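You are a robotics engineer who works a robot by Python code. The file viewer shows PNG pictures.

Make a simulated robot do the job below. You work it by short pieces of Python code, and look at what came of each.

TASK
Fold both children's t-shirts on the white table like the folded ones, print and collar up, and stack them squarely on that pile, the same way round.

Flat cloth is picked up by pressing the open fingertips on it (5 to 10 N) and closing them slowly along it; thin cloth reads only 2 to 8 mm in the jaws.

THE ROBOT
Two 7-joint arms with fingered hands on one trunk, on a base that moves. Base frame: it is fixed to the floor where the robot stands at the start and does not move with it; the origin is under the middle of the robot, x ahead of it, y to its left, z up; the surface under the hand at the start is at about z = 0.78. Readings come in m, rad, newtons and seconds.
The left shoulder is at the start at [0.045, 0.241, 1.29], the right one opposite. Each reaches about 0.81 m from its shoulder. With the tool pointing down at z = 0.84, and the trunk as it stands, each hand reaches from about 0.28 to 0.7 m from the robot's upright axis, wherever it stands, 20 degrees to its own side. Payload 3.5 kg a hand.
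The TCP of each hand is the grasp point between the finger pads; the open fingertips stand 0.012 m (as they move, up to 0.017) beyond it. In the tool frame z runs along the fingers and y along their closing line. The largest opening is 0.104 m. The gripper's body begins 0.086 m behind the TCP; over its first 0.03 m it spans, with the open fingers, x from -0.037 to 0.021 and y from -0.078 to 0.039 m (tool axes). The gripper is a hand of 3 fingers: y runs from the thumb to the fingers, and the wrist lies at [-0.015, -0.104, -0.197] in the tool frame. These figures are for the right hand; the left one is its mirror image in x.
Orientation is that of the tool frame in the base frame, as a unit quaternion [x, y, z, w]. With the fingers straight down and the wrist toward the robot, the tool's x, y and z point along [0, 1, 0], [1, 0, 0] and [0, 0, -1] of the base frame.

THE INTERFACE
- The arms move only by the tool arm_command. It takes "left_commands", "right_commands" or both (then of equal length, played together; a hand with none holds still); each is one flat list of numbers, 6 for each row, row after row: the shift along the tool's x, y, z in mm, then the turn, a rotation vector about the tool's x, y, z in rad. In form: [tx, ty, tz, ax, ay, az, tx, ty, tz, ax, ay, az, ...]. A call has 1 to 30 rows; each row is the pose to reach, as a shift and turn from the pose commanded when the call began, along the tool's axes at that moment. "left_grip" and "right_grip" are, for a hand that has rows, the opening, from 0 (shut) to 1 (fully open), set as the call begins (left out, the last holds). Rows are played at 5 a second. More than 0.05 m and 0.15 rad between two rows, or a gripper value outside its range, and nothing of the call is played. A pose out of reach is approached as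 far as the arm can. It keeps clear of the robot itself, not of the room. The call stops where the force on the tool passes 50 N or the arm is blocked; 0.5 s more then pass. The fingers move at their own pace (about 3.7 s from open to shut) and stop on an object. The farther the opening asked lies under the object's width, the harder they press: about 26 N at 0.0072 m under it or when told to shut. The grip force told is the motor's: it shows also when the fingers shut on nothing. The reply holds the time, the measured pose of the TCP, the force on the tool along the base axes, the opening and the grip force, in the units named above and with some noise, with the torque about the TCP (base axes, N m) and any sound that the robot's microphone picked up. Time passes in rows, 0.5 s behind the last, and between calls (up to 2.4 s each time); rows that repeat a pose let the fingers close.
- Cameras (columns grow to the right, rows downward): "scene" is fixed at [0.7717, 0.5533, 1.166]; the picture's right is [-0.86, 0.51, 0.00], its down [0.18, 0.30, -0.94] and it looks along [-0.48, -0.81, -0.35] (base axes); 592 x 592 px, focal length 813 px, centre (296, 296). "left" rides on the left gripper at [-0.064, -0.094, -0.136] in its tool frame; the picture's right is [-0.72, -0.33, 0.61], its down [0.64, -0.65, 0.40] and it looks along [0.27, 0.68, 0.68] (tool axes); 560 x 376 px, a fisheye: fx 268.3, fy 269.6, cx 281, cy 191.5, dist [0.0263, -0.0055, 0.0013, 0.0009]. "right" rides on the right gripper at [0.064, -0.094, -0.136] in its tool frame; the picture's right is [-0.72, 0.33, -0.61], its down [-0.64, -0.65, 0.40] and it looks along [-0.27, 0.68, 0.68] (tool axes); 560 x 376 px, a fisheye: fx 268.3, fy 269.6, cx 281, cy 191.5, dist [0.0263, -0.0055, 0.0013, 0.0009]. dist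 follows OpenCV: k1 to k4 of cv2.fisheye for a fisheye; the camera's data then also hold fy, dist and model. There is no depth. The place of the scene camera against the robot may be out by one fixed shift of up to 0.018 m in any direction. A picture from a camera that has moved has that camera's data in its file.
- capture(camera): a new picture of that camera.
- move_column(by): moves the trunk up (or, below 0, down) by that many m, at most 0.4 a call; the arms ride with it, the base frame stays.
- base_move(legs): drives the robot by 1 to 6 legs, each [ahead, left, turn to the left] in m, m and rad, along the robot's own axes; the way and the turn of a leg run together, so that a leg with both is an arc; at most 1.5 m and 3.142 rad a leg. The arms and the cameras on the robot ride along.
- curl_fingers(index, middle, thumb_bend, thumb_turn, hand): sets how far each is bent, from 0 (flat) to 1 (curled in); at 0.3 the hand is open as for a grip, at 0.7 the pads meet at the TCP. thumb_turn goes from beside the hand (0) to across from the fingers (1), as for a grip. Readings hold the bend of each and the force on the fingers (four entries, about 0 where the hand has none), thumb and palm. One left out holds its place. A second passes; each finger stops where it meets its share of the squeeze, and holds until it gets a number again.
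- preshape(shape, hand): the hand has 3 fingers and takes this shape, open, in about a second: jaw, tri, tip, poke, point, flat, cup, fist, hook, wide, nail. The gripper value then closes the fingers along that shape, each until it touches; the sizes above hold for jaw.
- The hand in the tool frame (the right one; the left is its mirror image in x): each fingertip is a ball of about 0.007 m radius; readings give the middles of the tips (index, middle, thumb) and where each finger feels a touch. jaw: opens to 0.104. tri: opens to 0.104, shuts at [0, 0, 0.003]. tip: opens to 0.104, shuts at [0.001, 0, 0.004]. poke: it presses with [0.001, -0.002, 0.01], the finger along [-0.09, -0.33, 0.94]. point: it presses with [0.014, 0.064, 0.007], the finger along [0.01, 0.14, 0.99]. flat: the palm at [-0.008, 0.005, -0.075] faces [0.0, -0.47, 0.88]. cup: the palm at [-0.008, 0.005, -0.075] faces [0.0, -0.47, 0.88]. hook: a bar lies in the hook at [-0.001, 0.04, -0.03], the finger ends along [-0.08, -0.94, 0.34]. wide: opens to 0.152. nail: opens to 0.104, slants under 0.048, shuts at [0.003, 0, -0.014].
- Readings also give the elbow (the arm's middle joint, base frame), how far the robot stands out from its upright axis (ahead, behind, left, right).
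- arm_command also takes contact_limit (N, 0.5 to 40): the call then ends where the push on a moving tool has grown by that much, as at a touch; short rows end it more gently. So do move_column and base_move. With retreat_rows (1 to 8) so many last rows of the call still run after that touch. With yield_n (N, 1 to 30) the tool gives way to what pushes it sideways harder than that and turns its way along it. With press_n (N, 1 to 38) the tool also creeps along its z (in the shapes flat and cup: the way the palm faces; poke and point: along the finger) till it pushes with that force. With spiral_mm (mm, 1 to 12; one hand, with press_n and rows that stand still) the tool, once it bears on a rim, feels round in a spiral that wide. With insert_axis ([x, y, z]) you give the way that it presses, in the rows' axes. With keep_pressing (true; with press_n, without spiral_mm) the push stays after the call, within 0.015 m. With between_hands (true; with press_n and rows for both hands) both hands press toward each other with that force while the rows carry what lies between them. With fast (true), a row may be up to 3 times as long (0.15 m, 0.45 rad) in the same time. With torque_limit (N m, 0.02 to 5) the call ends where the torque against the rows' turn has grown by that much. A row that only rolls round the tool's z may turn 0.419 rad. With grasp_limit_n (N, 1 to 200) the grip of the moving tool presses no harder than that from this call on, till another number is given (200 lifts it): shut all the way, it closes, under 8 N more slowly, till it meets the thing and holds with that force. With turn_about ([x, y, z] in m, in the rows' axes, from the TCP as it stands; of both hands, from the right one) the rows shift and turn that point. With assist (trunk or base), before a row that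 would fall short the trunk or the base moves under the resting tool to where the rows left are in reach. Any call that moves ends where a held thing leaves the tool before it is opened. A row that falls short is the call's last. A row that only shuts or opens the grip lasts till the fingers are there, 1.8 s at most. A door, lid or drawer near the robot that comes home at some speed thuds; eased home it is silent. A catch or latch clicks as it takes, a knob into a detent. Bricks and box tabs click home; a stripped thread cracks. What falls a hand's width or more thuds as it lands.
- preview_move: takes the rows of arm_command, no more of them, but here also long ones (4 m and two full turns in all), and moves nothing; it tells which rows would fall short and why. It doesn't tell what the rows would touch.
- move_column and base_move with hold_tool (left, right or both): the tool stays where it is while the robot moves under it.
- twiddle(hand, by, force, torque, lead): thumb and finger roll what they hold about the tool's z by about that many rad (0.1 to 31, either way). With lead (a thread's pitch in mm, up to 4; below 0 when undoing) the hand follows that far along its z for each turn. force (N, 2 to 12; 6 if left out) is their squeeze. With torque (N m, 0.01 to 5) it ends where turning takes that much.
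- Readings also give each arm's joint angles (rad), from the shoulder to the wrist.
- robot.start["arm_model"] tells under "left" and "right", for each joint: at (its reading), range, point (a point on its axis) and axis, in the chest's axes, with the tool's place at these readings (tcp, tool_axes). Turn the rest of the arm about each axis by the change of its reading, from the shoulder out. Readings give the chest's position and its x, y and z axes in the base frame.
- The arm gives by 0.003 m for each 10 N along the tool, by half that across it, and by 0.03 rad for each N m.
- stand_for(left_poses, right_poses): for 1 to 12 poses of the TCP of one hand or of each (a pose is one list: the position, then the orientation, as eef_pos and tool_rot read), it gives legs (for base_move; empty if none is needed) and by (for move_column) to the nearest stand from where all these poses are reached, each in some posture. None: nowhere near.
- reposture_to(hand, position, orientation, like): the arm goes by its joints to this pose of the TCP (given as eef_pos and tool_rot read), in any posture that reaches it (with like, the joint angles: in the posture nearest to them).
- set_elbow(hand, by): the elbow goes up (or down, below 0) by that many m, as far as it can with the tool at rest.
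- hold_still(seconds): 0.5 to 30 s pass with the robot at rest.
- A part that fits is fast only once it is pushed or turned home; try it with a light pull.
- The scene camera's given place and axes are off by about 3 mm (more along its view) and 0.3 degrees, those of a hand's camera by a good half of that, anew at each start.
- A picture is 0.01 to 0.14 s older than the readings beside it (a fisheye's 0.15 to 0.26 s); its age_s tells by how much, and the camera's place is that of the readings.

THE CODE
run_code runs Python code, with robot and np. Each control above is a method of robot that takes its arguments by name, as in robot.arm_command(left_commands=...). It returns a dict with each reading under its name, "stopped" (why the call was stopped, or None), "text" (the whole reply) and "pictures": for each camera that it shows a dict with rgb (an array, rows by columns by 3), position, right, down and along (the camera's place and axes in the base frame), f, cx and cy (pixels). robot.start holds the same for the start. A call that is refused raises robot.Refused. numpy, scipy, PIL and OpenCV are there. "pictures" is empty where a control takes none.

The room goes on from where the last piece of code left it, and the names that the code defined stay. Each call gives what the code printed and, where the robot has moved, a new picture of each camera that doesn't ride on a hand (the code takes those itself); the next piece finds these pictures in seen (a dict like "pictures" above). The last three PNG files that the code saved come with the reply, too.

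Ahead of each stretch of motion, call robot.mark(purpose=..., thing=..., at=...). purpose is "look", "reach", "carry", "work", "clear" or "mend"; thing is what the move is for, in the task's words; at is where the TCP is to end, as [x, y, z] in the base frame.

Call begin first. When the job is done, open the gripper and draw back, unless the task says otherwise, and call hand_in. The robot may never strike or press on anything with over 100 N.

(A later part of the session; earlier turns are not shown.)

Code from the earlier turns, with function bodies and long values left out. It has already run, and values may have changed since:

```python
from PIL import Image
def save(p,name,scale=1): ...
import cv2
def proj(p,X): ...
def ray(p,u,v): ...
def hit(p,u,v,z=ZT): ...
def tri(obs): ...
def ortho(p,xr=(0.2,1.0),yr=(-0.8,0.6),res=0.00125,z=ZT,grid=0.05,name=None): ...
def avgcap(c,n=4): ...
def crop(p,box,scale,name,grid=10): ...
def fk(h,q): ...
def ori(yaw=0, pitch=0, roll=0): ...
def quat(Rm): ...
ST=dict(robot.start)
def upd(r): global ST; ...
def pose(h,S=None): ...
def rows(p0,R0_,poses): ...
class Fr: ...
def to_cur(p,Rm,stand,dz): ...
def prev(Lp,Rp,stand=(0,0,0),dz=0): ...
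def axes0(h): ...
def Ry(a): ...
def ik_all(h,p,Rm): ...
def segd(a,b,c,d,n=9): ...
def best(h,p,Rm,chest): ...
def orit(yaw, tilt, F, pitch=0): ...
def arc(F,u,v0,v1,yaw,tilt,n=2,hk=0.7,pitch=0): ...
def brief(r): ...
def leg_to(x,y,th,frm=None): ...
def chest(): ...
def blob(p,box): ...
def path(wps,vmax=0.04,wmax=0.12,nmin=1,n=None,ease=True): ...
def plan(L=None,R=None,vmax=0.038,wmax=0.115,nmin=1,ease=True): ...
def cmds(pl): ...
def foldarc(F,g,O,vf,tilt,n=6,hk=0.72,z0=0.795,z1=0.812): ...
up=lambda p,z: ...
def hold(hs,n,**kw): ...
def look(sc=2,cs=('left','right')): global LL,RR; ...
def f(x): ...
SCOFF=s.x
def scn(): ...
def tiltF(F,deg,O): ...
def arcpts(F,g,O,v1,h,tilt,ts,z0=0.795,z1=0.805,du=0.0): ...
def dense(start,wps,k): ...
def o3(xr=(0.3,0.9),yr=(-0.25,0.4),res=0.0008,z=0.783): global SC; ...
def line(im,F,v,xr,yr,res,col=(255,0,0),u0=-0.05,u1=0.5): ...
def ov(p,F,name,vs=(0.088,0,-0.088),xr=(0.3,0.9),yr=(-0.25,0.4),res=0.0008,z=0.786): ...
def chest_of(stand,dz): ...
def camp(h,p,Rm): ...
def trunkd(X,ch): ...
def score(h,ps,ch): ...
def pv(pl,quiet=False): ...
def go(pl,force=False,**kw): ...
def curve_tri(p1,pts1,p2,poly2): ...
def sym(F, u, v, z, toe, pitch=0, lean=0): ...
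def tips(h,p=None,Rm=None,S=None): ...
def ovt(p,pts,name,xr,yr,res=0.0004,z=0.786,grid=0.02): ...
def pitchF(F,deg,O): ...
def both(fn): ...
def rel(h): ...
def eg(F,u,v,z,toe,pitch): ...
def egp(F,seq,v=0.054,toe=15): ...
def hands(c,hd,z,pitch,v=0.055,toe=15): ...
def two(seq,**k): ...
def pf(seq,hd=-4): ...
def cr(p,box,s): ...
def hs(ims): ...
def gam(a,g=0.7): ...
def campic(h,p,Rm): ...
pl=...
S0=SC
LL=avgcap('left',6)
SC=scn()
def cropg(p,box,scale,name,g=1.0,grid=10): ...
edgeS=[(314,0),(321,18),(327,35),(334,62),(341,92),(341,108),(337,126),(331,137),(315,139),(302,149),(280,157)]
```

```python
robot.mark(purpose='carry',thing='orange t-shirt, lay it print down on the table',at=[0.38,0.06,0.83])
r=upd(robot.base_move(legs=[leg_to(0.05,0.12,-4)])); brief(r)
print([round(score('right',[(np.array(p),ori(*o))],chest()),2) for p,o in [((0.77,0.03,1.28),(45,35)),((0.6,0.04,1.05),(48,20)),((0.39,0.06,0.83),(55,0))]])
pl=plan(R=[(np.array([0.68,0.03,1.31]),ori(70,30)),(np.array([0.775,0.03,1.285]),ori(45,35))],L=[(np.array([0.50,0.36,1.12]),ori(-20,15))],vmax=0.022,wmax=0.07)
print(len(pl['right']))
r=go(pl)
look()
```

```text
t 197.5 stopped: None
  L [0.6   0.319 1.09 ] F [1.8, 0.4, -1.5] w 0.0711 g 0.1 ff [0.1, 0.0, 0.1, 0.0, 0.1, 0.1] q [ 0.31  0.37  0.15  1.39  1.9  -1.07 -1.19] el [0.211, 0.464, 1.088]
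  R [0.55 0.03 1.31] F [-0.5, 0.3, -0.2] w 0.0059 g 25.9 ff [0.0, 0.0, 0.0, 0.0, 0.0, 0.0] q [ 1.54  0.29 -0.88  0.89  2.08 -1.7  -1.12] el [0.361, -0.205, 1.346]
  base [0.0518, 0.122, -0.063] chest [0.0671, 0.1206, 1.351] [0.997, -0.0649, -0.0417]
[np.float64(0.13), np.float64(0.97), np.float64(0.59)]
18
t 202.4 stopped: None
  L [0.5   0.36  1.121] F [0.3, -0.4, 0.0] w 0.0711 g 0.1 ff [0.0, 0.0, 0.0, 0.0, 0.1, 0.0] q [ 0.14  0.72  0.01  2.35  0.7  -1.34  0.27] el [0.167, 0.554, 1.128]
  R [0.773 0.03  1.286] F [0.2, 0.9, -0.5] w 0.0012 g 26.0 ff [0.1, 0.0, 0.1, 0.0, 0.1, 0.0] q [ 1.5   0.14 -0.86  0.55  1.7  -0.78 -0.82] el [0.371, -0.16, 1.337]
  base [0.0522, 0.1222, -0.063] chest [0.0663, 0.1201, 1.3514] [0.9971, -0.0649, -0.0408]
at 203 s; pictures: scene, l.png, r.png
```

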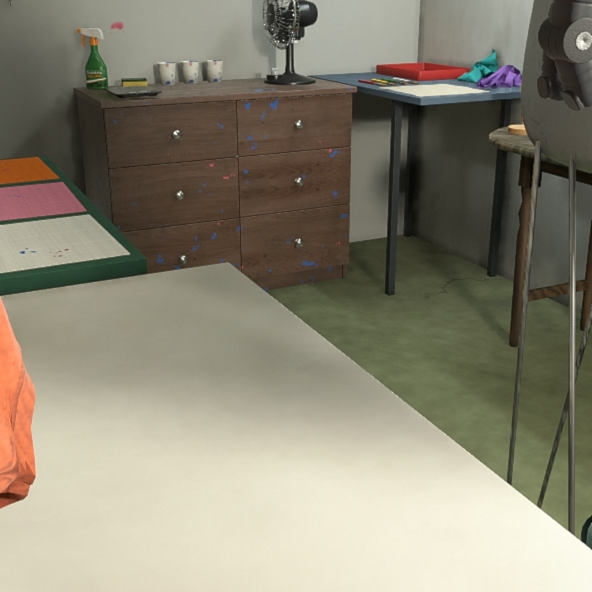

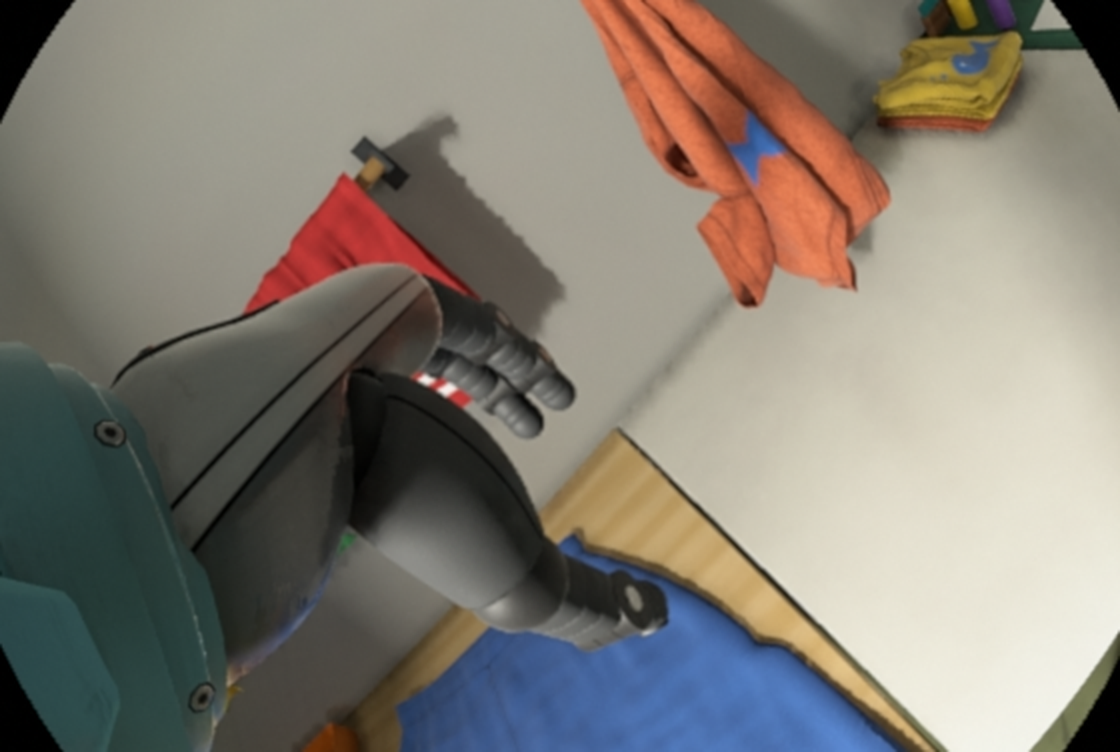

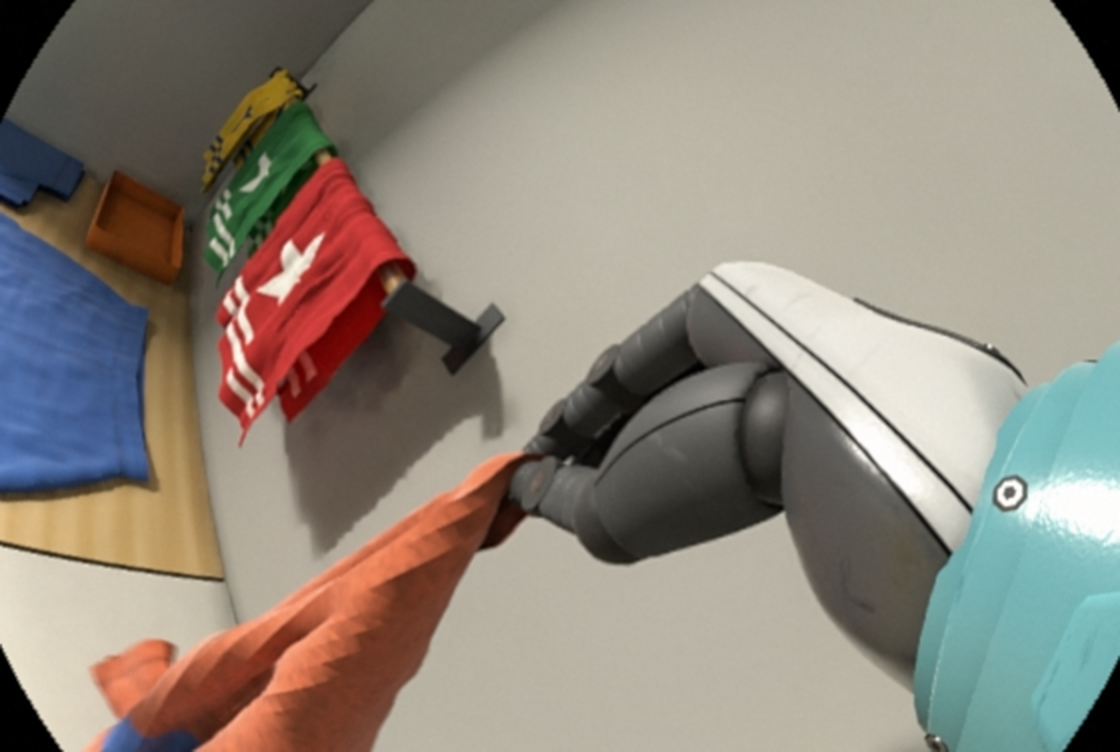

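```python
pl=plan(R=[(np.array(p),ori(*o)) for p,o in [((0.772,0.03,1.24),(45,33)),((0.72,0.035,1.185),(45,30)),((0.62,0.04,1.085),(47,22)),((0.51,0.05,0.975),(50,13)),((0.425,0.055,0.88),(55,5)),((0.375,0.06,0.825),(60,0))]],vmax=0.027)
print(len(pl['right']))
r=go(pl)
look()
```

```text
27
t 210.9 stopped: None
  L [0.5   0.36  1.121] F [0.2, -0.3, -0.1] w 0.0711 g 0.0 ff [0.0, 0.0, 0.1, 0.0, 0.1, 0.0] q [ 0.14  0.72  0.01  2.35  0.7  -1.34  0.27] el [0.167, 0.554, 1.128]
  R [0.373 0.06  0.827] F [0.1, 0.6, 0.6] w 0.0 g 26.0 ff [0.0, 0.1, 0.0, 0.0, 0.0, 0.0] q [ 0.64  0.56 -1.48  1.7   0.56 -0.63  0.2 ] el [0.215, -0.269, 1.129]
  base [0.0522, 0.1222, -0.063] chest [0.0663, 0.12, 1.3511] [0.9971, -0.0649, -0.0408]
at 211 s; pictures: scene, l.png, r.png
```

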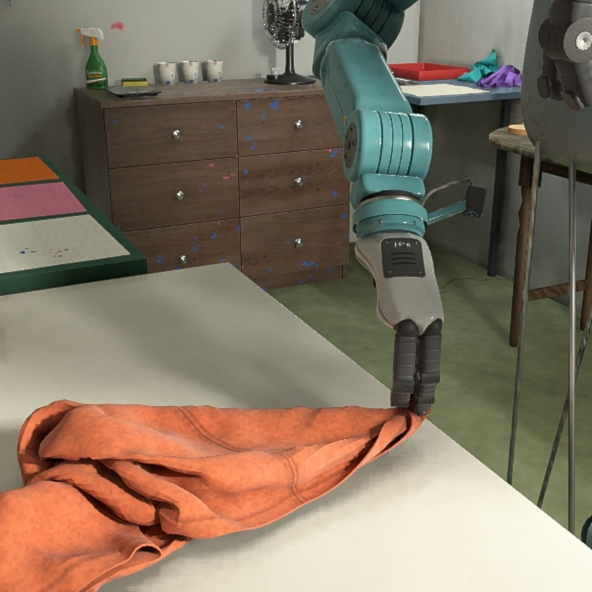

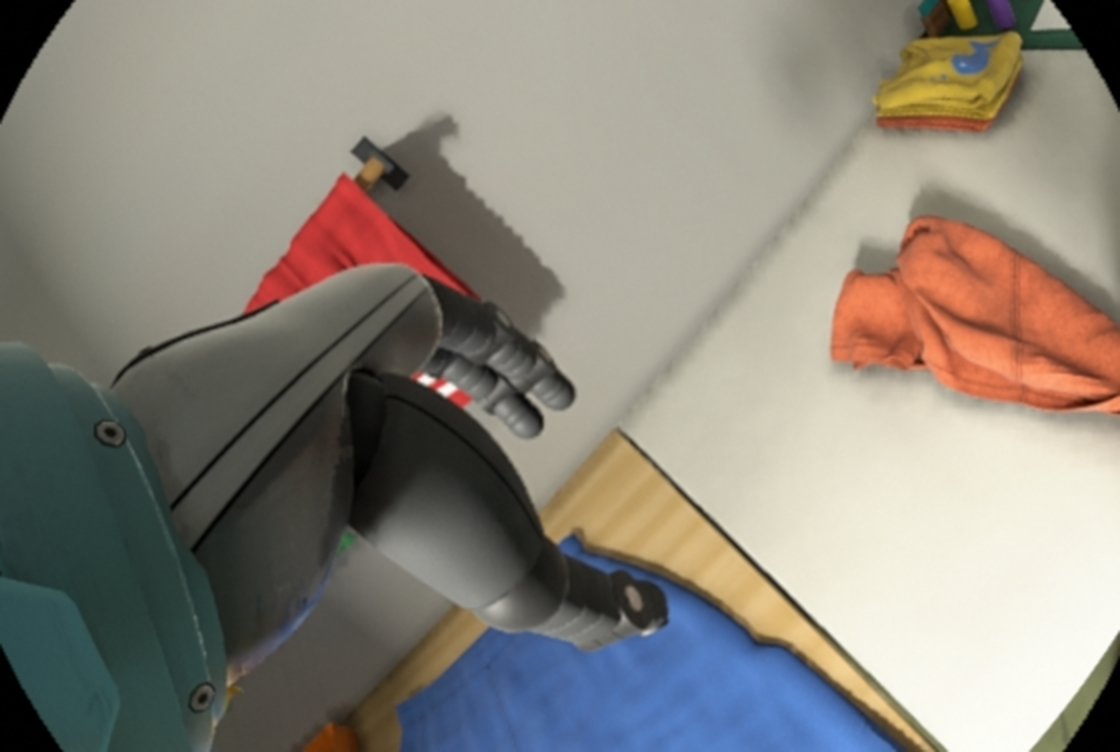

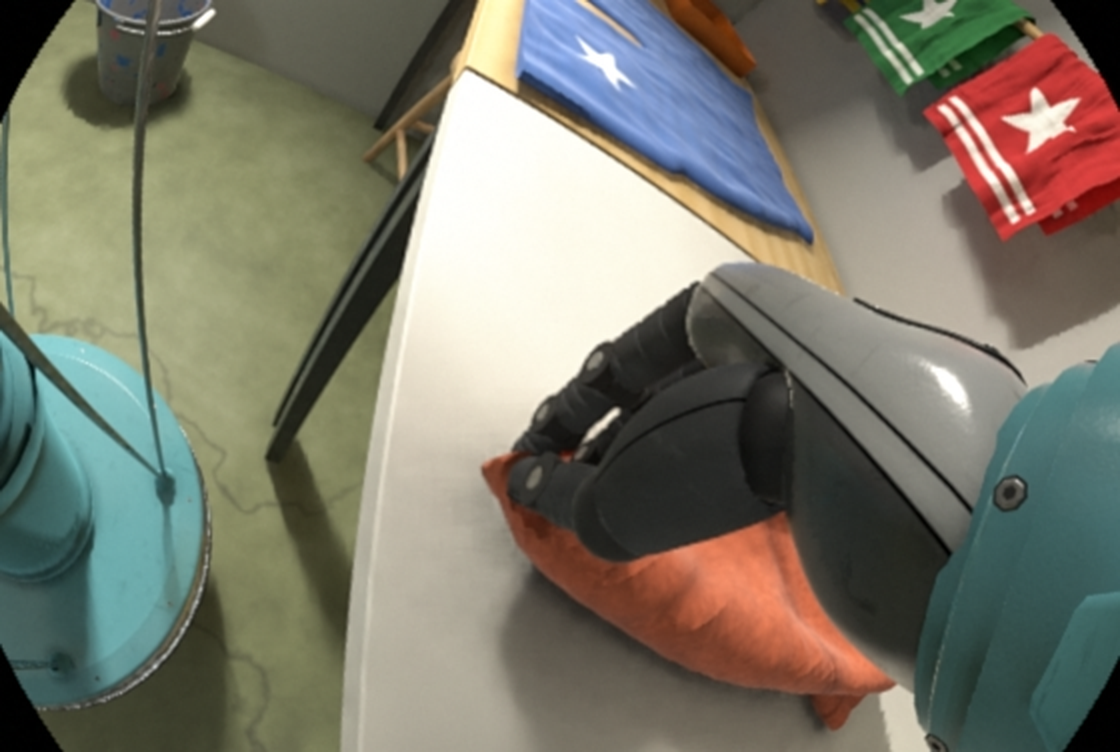

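```python
import inspect
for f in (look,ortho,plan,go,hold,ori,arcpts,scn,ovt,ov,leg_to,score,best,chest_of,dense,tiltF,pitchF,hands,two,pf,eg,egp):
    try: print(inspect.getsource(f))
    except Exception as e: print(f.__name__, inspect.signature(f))
look()
S=scn()
save(S['rgb'],'s.png') if True else None
print(pose('left'),pose('right'),chest())
```

```text
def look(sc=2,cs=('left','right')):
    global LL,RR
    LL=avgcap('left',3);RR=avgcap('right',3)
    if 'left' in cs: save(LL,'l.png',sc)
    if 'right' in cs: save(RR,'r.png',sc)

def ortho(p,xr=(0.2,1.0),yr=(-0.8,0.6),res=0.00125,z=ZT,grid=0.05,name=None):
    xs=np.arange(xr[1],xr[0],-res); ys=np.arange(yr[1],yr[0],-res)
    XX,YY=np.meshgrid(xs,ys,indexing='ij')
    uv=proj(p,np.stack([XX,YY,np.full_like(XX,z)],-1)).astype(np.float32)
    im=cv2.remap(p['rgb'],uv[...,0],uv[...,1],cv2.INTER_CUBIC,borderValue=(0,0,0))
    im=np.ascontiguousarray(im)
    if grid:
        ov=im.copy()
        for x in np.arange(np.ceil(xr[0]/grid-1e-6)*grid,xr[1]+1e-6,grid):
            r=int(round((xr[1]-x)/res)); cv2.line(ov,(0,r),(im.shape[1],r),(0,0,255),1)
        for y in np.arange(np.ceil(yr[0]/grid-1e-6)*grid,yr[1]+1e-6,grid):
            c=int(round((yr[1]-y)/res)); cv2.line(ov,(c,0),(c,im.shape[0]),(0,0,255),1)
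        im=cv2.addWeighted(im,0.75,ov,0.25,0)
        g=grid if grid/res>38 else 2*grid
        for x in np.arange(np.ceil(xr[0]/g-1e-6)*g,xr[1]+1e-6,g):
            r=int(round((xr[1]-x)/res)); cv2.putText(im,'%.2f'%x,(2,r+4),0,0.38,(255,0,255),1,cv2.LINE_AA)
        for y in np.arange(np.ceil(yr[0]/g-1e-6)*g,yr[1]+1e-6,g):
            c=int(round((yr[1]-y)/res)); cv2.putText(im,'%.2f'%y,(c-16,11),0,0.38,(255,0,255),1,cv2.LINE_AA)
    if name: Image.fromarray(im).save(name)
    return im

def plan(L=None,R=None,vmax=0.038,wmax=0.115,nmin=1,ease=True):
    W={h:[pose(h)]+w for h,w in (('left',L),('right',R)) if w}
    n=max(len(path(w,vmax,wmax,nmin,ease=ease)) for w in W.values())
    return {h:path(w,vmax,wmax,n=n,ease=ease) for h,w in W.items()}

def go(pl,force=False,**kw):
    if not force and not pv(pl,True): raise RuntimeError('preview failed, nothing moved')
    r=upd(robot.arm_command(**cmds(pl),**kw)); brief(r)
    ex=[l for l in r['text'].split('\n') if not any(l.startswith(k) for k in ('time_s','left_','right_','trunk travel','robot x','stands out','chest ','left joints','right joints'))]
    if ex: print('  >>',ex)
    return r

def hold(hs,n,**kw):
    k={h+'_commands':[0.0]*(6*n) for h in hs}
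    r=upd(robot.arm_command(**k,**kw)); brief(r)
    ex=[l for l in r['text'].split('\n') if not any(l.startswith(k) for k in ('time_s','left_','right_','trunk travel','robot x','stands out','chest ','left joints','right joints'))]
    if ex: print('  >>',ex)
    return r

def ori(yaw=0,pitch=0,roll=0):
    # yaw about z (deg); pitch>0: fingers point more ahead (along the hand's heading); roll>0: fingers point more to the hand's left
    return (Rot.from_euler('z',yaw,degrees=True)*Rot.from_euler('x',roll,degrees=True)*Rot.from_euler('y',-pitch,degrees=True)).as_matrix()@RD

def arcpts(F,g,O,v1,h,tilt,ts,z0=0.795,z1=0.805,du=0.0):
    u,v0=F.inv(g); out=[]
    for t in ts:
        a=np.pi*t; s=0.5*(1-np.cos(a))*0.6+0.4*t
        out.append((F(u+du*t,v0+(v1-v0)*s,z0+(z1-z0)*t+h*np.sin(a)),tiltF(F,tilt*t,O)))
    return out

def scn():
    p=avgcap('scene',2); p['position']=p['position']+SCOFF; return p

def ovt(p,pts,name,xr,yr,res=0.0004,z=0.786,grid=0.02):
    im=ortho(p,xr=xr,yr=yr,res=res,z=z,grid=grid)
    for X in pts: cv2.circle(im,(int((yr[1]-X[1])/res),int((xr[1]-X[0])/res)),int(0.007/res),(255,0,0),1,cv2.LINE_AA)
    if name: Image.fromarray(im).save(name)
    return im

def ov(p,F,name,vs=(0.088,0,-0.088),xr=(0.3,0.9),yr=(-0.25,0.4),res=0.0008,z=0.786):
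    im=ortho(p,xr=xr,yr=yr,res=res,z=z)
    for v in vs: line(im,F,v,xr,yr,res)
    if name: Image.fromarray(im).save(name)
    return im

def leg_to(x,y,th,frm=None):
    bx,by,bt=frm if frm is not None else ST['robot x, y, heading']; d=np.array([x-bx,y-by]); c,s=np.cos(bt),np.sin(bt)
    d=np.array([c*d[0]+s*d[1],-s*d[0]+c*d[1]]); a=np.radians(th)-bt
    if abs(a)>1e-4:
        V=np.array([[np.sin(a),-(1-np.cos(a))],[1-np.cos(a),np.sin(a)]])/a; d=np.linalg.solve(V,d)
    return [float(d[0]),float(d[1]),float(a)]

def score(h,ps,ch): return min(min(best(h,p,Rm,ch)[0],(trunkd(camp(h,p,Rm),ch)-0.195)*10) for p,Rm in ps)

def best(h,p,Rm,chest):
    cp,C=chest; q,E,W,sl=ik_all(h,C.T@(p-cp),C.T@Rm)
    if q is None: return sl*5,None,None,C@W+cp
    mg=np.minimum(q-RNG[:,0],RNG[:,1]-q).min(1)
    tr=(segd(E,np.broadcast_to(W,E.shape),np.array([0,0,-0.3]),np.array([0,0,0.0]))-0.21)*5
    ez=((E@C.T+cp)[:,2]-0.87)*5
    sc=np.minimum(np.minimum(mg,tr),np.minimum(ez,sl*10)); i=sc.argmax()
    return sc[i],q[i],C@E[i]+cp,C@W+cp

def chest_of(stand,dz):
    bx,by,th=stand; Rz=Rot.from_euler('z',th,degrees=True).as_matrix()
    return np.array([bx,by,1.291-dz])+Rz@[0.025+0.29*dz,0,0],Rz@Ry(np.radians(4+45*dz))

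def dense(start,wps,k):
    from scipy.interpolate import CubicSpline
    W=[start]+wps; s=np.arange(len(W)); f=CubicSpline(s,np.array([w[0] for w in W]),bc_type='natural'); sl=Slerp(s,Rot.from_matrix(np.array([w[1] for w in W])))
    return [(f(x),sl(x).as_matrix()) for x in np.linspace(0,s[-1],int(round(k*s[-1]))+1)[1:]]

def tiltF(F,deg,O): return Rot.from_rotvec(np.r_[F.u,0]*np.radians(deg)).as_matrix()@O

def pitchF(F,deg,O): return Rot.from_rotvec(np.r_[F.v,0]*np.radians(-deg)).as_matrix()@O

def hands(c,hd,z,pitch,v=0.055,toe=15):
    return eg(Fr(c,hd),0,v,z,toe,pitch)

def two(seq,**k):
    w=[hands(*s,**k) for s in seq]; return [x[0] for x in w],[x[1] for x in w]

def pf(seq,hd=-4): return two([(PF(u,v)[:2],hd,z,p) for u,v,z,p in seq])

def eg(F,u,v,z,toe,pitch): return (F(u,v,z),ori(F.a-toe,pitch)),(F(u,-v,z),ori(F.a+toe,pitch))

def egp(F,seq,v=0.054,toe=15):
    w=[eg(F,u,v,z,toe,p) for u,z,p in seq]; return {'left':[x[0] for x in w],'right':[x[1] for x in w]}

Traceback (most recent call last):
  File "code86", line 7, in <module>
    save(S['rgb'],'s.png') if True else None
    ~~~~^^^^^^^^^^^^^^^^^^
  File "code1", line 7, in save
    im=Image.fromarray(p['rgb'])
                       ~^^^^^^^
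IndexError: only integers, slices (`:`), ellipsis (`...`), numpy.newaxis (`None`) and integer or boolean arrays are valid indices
at 214 s; pictures: l.png, r.png
```

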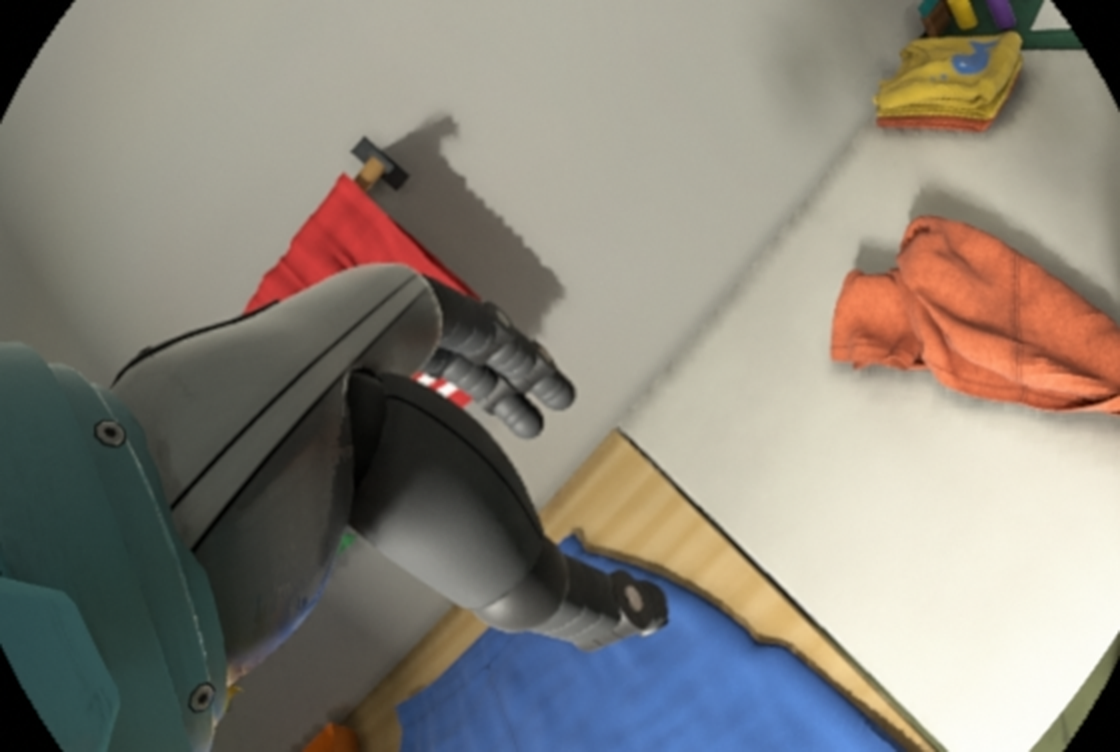

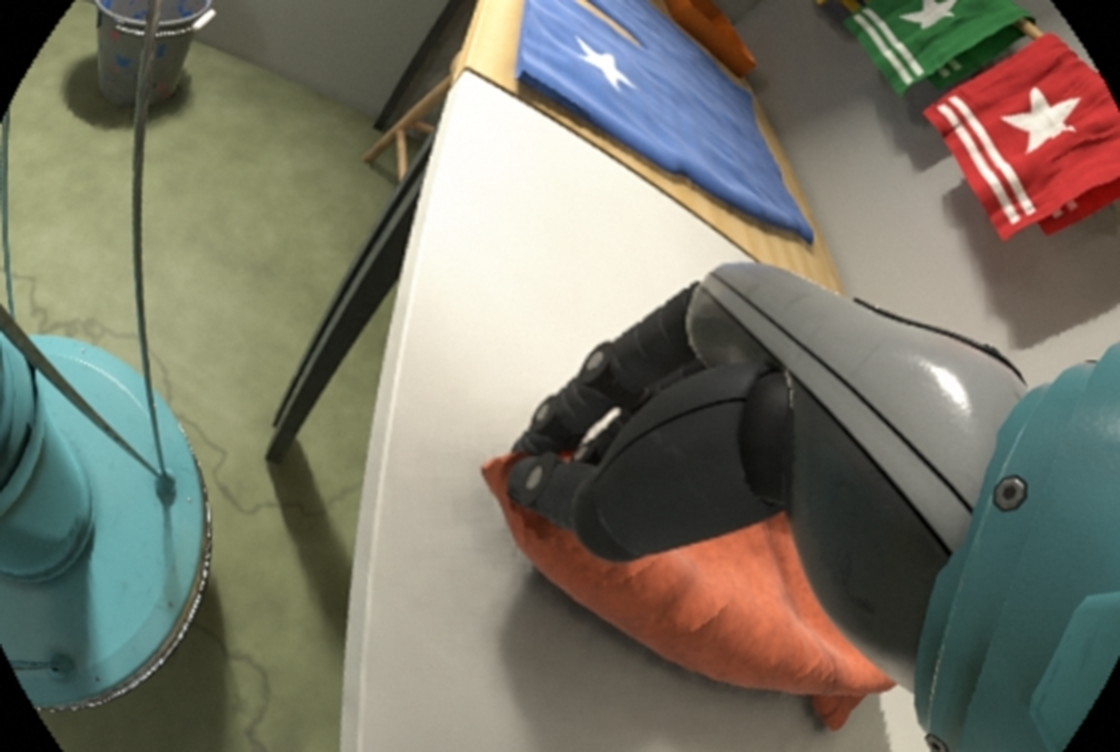

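```python
S=scn()
save(S,'s.png',2)
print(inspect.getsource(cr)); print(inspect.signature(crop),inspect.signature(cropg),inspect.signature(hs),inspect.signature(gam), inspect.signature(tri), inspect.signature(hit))
ortho(LL,xr=(0.3,0.9),yr=(-0.25,0.35),res=0.0006,z=0.80,name='a.png')
ortho(S,xr=(0.3,0.9),yr=(-0.25,0.35),res=0.0006,z=0.80,name='b.png')
print(pose('left'),pose('right'),chest())
```

```text
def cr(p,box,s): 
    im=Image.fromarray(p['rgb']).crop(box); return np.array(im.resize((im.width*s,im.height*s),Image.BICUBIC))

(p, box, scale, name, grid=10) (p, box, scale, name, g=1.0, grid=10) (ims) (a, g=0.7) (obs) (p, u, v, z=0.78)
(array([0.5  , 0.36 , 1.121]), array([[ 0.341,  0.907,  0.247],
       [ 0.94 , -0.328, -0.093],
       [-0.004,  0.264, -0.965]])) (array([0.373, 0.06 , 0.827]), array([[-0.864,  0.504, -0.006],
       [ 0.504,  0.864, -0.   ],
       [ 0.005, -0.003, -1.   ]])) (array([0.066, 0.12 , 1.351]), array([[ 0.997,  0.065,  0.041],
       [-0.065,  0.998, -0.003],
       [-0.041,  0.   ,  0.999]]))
at 214 s; pictures: s.png, a.png, b.png
```

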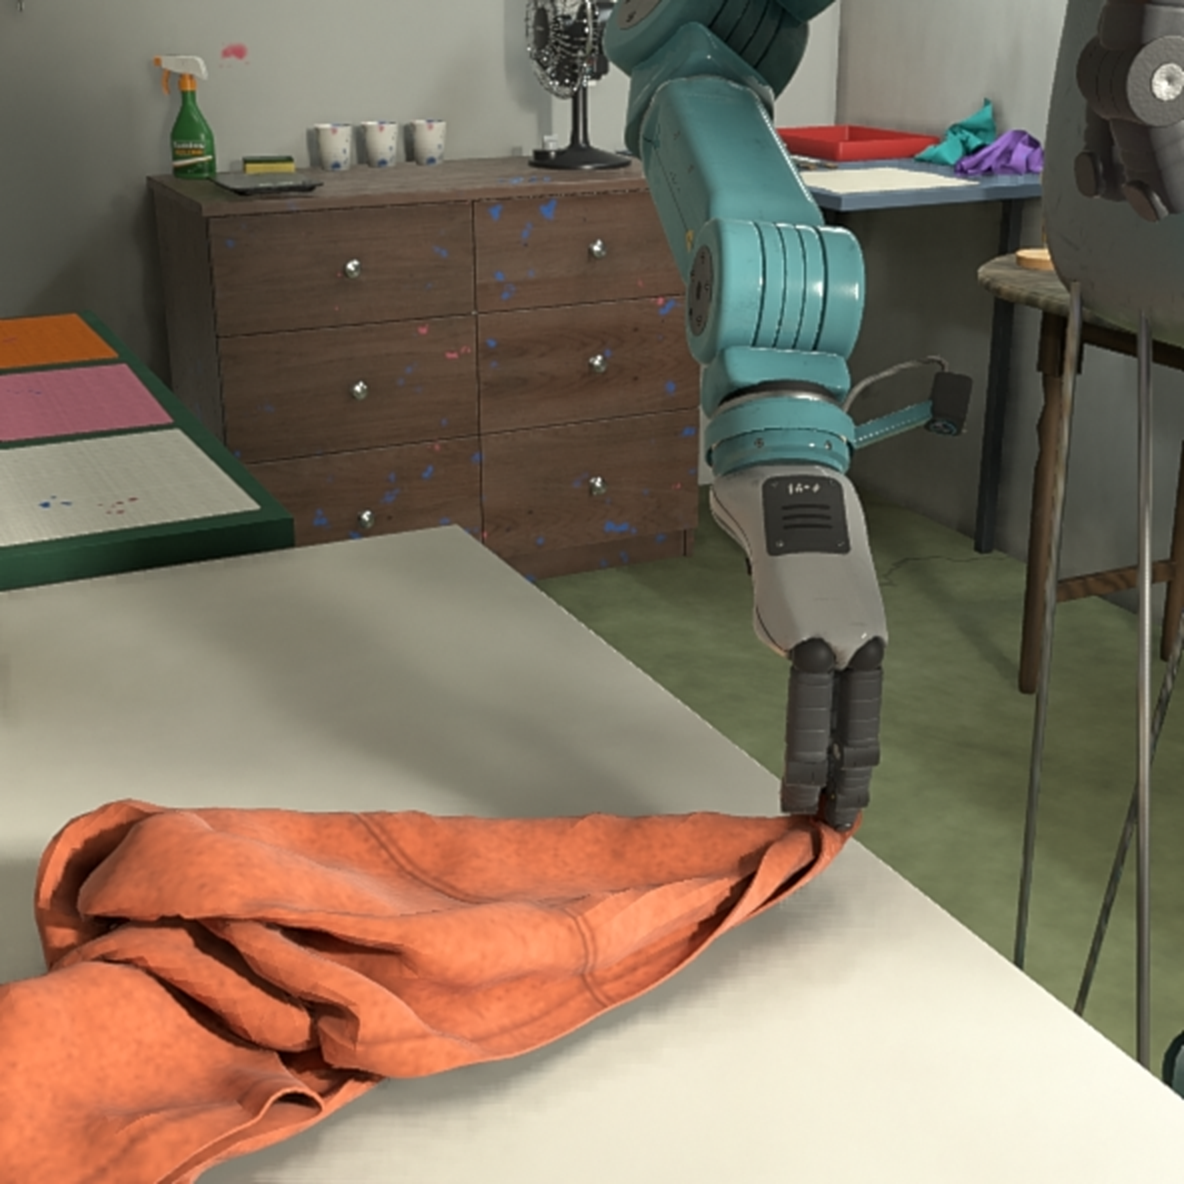

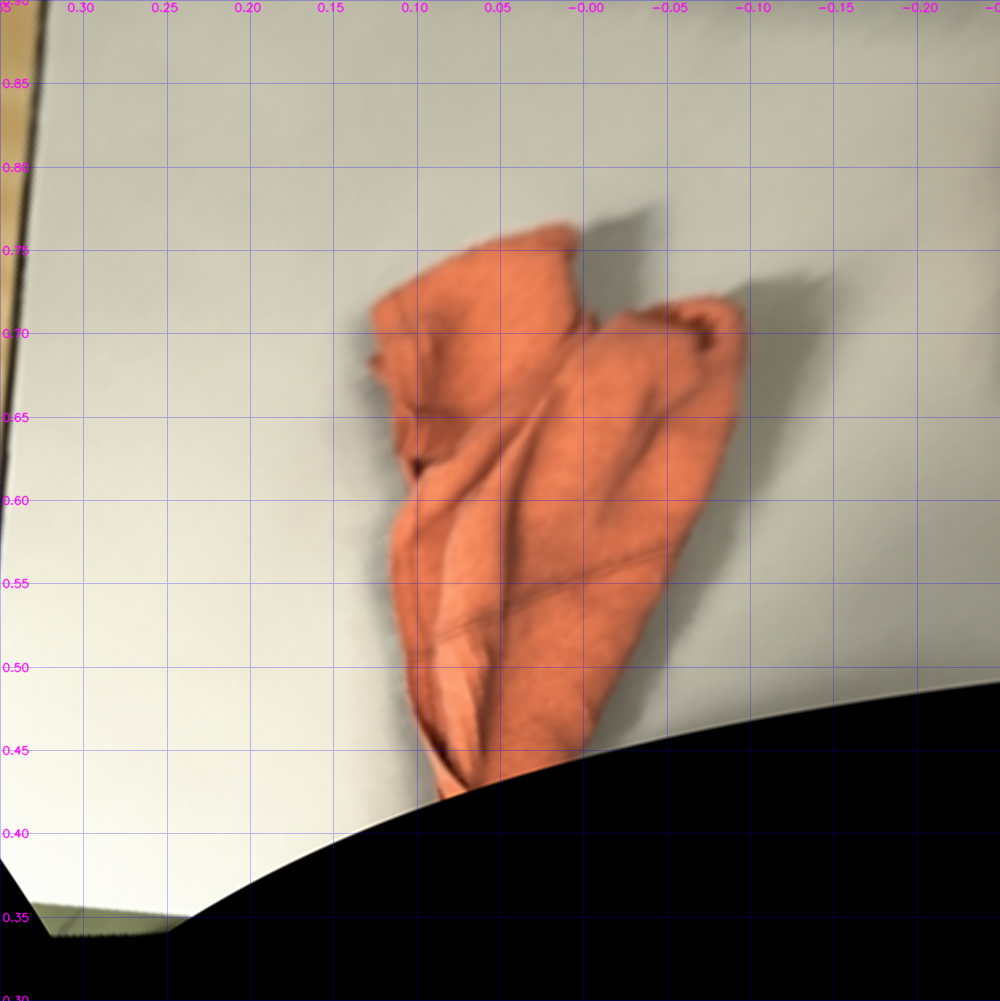

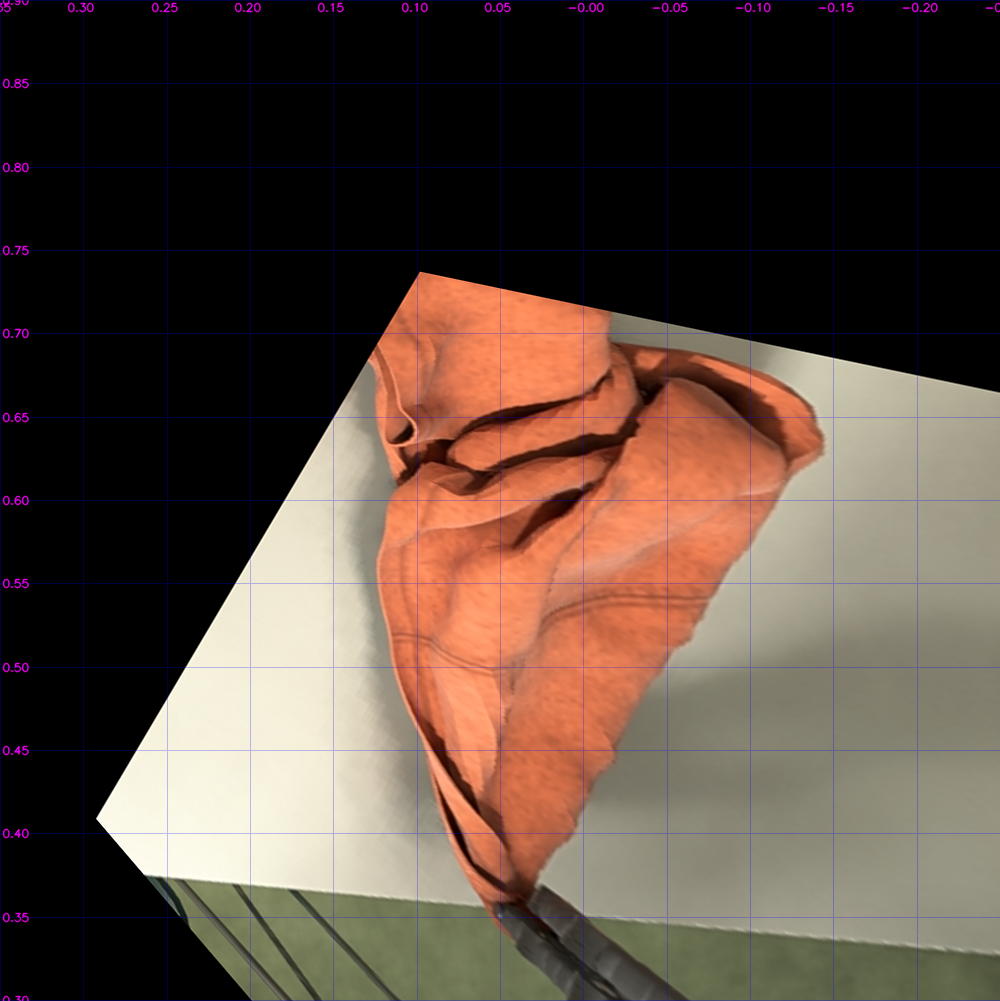

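```python
S=avgcap('scene',6); S['position']=S['position']+SCOFF
cropg(S,(150,380,450,560),4,'a.png',g=0.8,grid=20)
cropg(LL,(400,95,560,225),7,'b.png',g=0.8,grid=10)
cropg(S,(0,380,240,592),5,'c.png',g=0.8,grid=20)
```

```text
at 214 s; pictures: a.png, b.png, c.png
```

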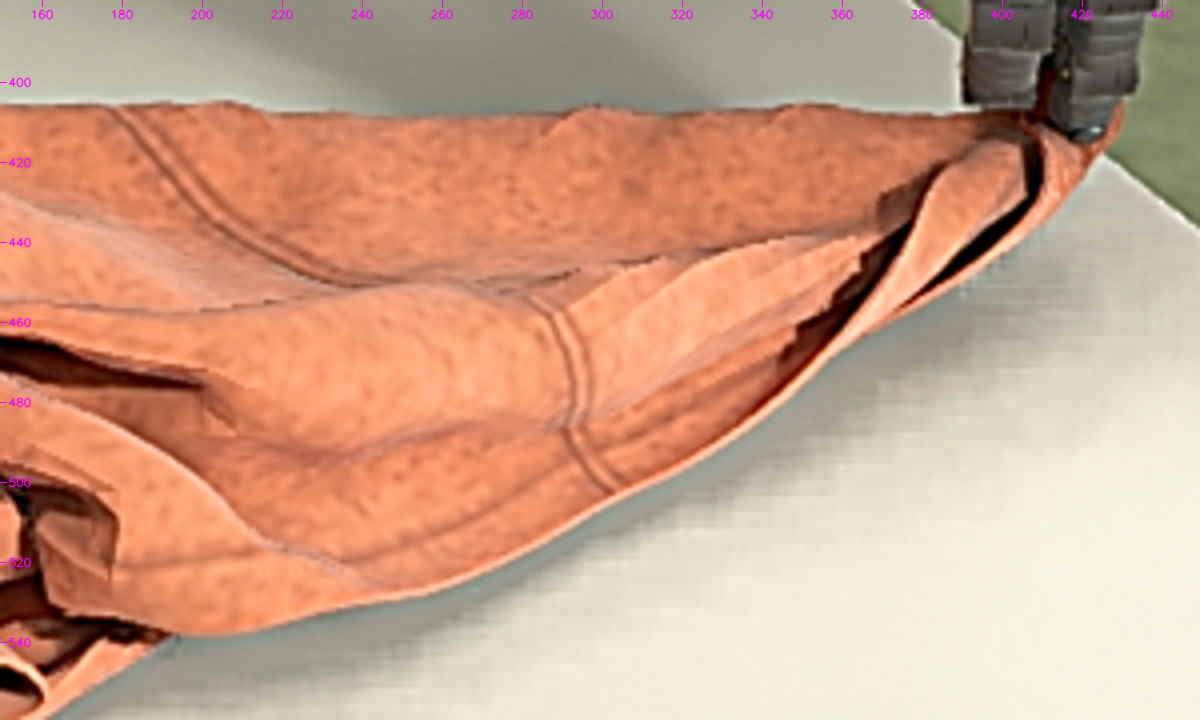

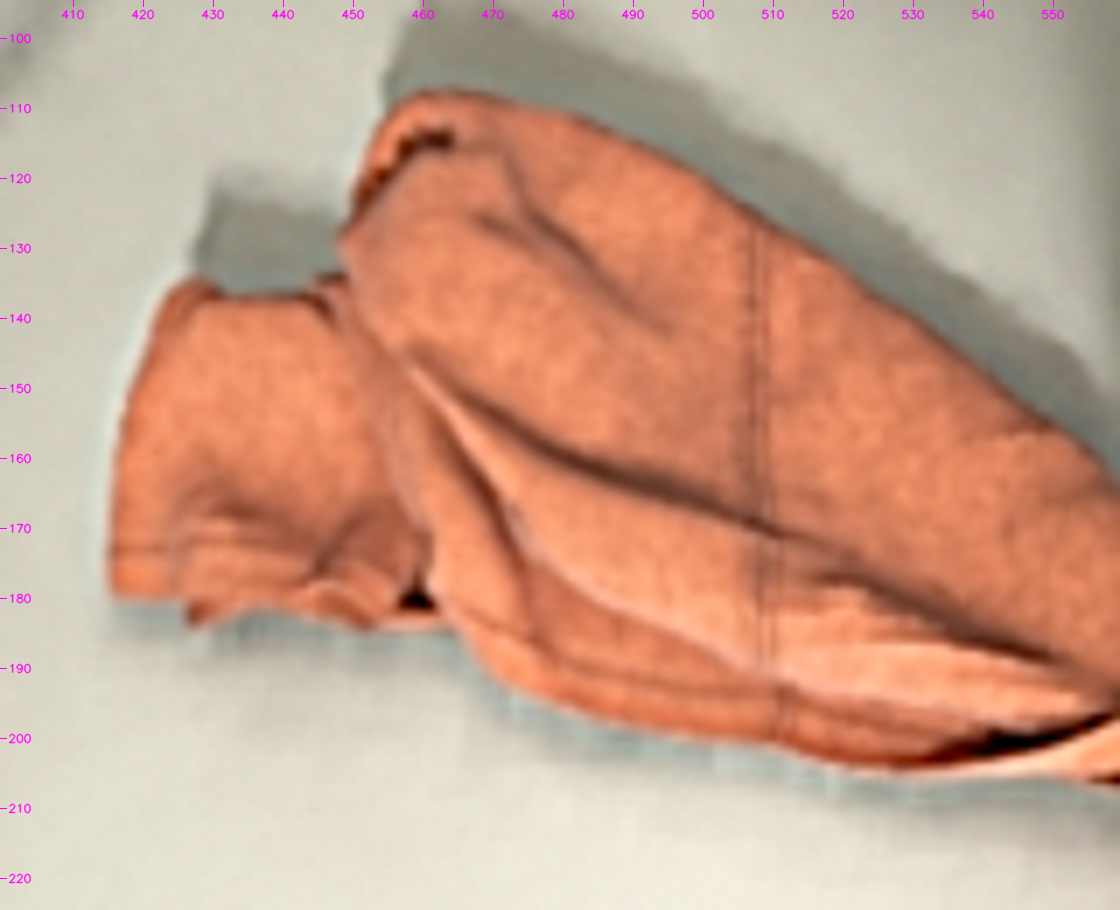

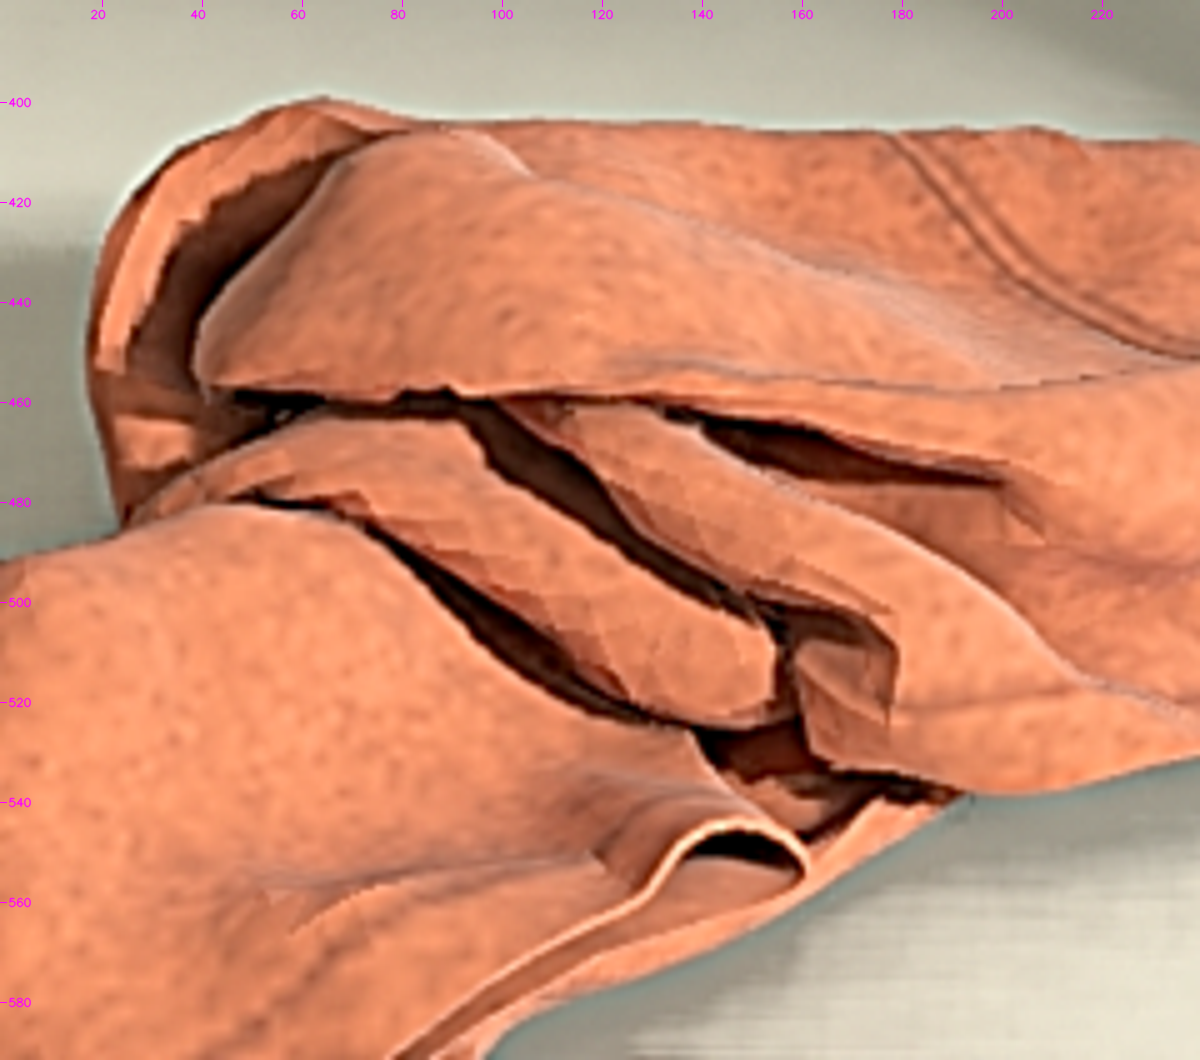

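```python
for nm,a,b in [('corner',(305,502),(510,200.5)),('seam-hemstitch',(294,492),(509.5,193)),('seam ridge',(288,457),(509,171)),('seam far',(177,406),(508,126)),('sleeve loop',(148,546),(451,177)),('lobe tip',(42,455),(449,128))]:
    print(nm,tri([(S,)+a,(LL,)+b]))
for a in [(305,502),(350,472),(250,527),(200,538),(410,430)]:
    print(a,[hit(S,*a,z=z).round(3) for z in (0.785,0.80,0.82)])
```

```text
corner (array([0.509, 0.101, 0.79 ]), [np.float64(0.0008538342829006021), np.float64(0.0008538342829005313)])
seam-hemstitch (array([0.514, 0.091, 0.795]), [np.float64(0.0014552186059163426), np.float64(0.001455218605916303)])
seam ridge (array([0.516, 0.076, 0.826]), [np.float64(0.008409660108346985), np.float64(0.008409660108346798)])
seam far (array([ 0.559, -0.032,  0.826]), [np.float64(0.0010713874116358175), np.float64(0.0010713874116356644)])
sleeve loop (array([0.639, 0.1  , 0.8  ]), [np.float64(0.0023160219995012814), np.float64(0.002316021999501268)])
lobe tip (array([0.682, 0.004, 0.834]), [np.float64(0.0001321597936215218), np.float64(0.0001321597936216798)])
(305, 502) [array([0.506, 0.096, 0.785]), array([0.517, 0.115, 0.8  ]), array([0.532, 0.139, 0.82 ])]
(350, 472) [array([0.451, 0.079, 0.785]), array([0.465, 0.098, 0.8  ]), array([0.483, 0.124, 0.82 ])]
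(250, 527) [array([0.558, 0.103, 0.785]), array([0.567, 0.121, 0.8  ]), array([0.579, 0.145, 0.82 ])]
(200, 538) [array([0.596, 0.095, 0.785]), array([0.604, 0.114, 0.8  ]), array([0.614, 0.139, 0.82 ])]
(410, 430) [array([0.365, 0.049, 0.785]), array([0.382, 0.07 , 0.8  ]), array([0.404, 0.097, 0.82 ])]
at 214 s; pictures: none, as the robot has not moved
```

```python
def epi(pa,a,pb,ub):
    # point on the ray of a that projects to column ub in pb
    zs=np.linspace(0.77,0.88,400); P=np.array([hit(pa,*a,z=z) for z in zs]); uv=proj(pb,P); i=np.abs(uv[:,0]-ub).argmin(); return P[i].round(4),uv[i].round(1)
for a,ub in [((305,502),510),((297,495),509.7),((292,487),509.4),((294,478),509),((294,470),508.8),((290,460),508.7),((283,453),508.7),((240,450),508.5),((220,443),508.4),((200,430),508.3),((177,406),508)]:
    print(a,*epi(S,a,LL,ub))
print({k:ST[k] for k in ST if 'right' in k and 'joint' not in k})
```

```text
(305, 502) [0.509 0.102 0.79 ] [509.9 201.6]
(297, 495) [0.513 0.095 0.793] [509.6 196.7]
(292, 487) [0.514 0.091 0.798] [509.5 192.5]
(294, 478) [0.514 0.092 0.807] [508.9 190.5]
(294, 470) [0.513 0.092 0.814] [508.8 187.9]
(290, 460) [0.514 0.088 0.821] [508.8 183.2]
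(283, 453) [0.517 0.081 0.825] [508.7 178.5]
(240, 450) [0.535 0.041 0.812] [508.6 163. ]
(220, 443) [0.543 0.021 0.811] [508.4 154.1]
(200, 430) [ 0.551 -0.002  0.814] [508.3 143.1]
(177, 406) [ 0.559 -0.03   0.826] [508.1 127.2]
{'right_eef_pos': [0.3726, 0.0601, 0.8269], 'right_tool_rot': [0.261, 0.965, -0.001, -0.003], 'right_wrist_force': [0.1, 0.6, 0.6], 'right_torque': [-0.11, 0.0, -0.01], 'right_width': 0.0, 'right_finger_force': 26.0, 'right_shape': 'jaw', 'right_bend': [0.67, 0.72, 0.74, 1.0], 'right_finger forces': [0.0, 0.1, 0.0, 0.0, 0.0, 0.0], 'right_fingertips': [[0.0079, 0.0103, 0.0051], [-0.0115, -0.0005, 0.002], [0.0053, -0.0006, 0.0004]], 'right_elbow': [0.215, -0.269, 1.129]}
at 214 s; pictures: none, as the robot has not moved
```

```python
robot.mark(purpose='reach',thing='orange t-shirt, hem corner',at=[0.517,0.078,0.81])
p0,R0=pose('right'); pl0,Rl0=pose('left')
Rw=[(p0+[-0.001,0,0.0],R0),(p0+[-0.003,0,0.004],R0),(p0+[0,0,0.03],R0),(np.array([0.44,0.068,0.88]),ori(70,0)),(np.array([0.513,0.078,0.865]),ori(82,0))]
rr=dense((p0,R0),Rw,3)
ll=path([(pl0,Rl0),(np.array([0.50,0.29,0.96]),ori(-60,5))],n=len(rr))
pl={'left':ll,'right':rr}
go(pl,right_grip=0.5,left_grip=0.36)
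look(); S=scn(); save(S,'s.png',2)
```

```text
t 217.4 stopped: None
  L [0.499 0.291 0.96 ] F [0.2, -0.2, 0.0] w 0.0384 g 0.0 ff [0.0, 0.0, 0.0, 0.0, 0.1, 0.1] q [ 0.31  0.66 -0.42  1.79  1.09 -1.12 -0.57] el [0.205, 0.529, 1.121]
  R [0.513 0.078 0.865] F [0.0, 0.3, -0.5] w 0.0516 g 0.1 ff [0.0, 0.0, 0.1, 0.0, 0.0, 0.0] q [ 0.99  0.25 -1.49  1.    1.67 -0.75 -1.02] el [0.312, -0.183, 1.177]
  base [0.0521, 0.1222, -0.063] chest [0.0663, 0.1198, 1.3508] [0.997, -0.0649, -0.0409]
at 217 s; pictures: scene, l.png, r.png, s.png
```

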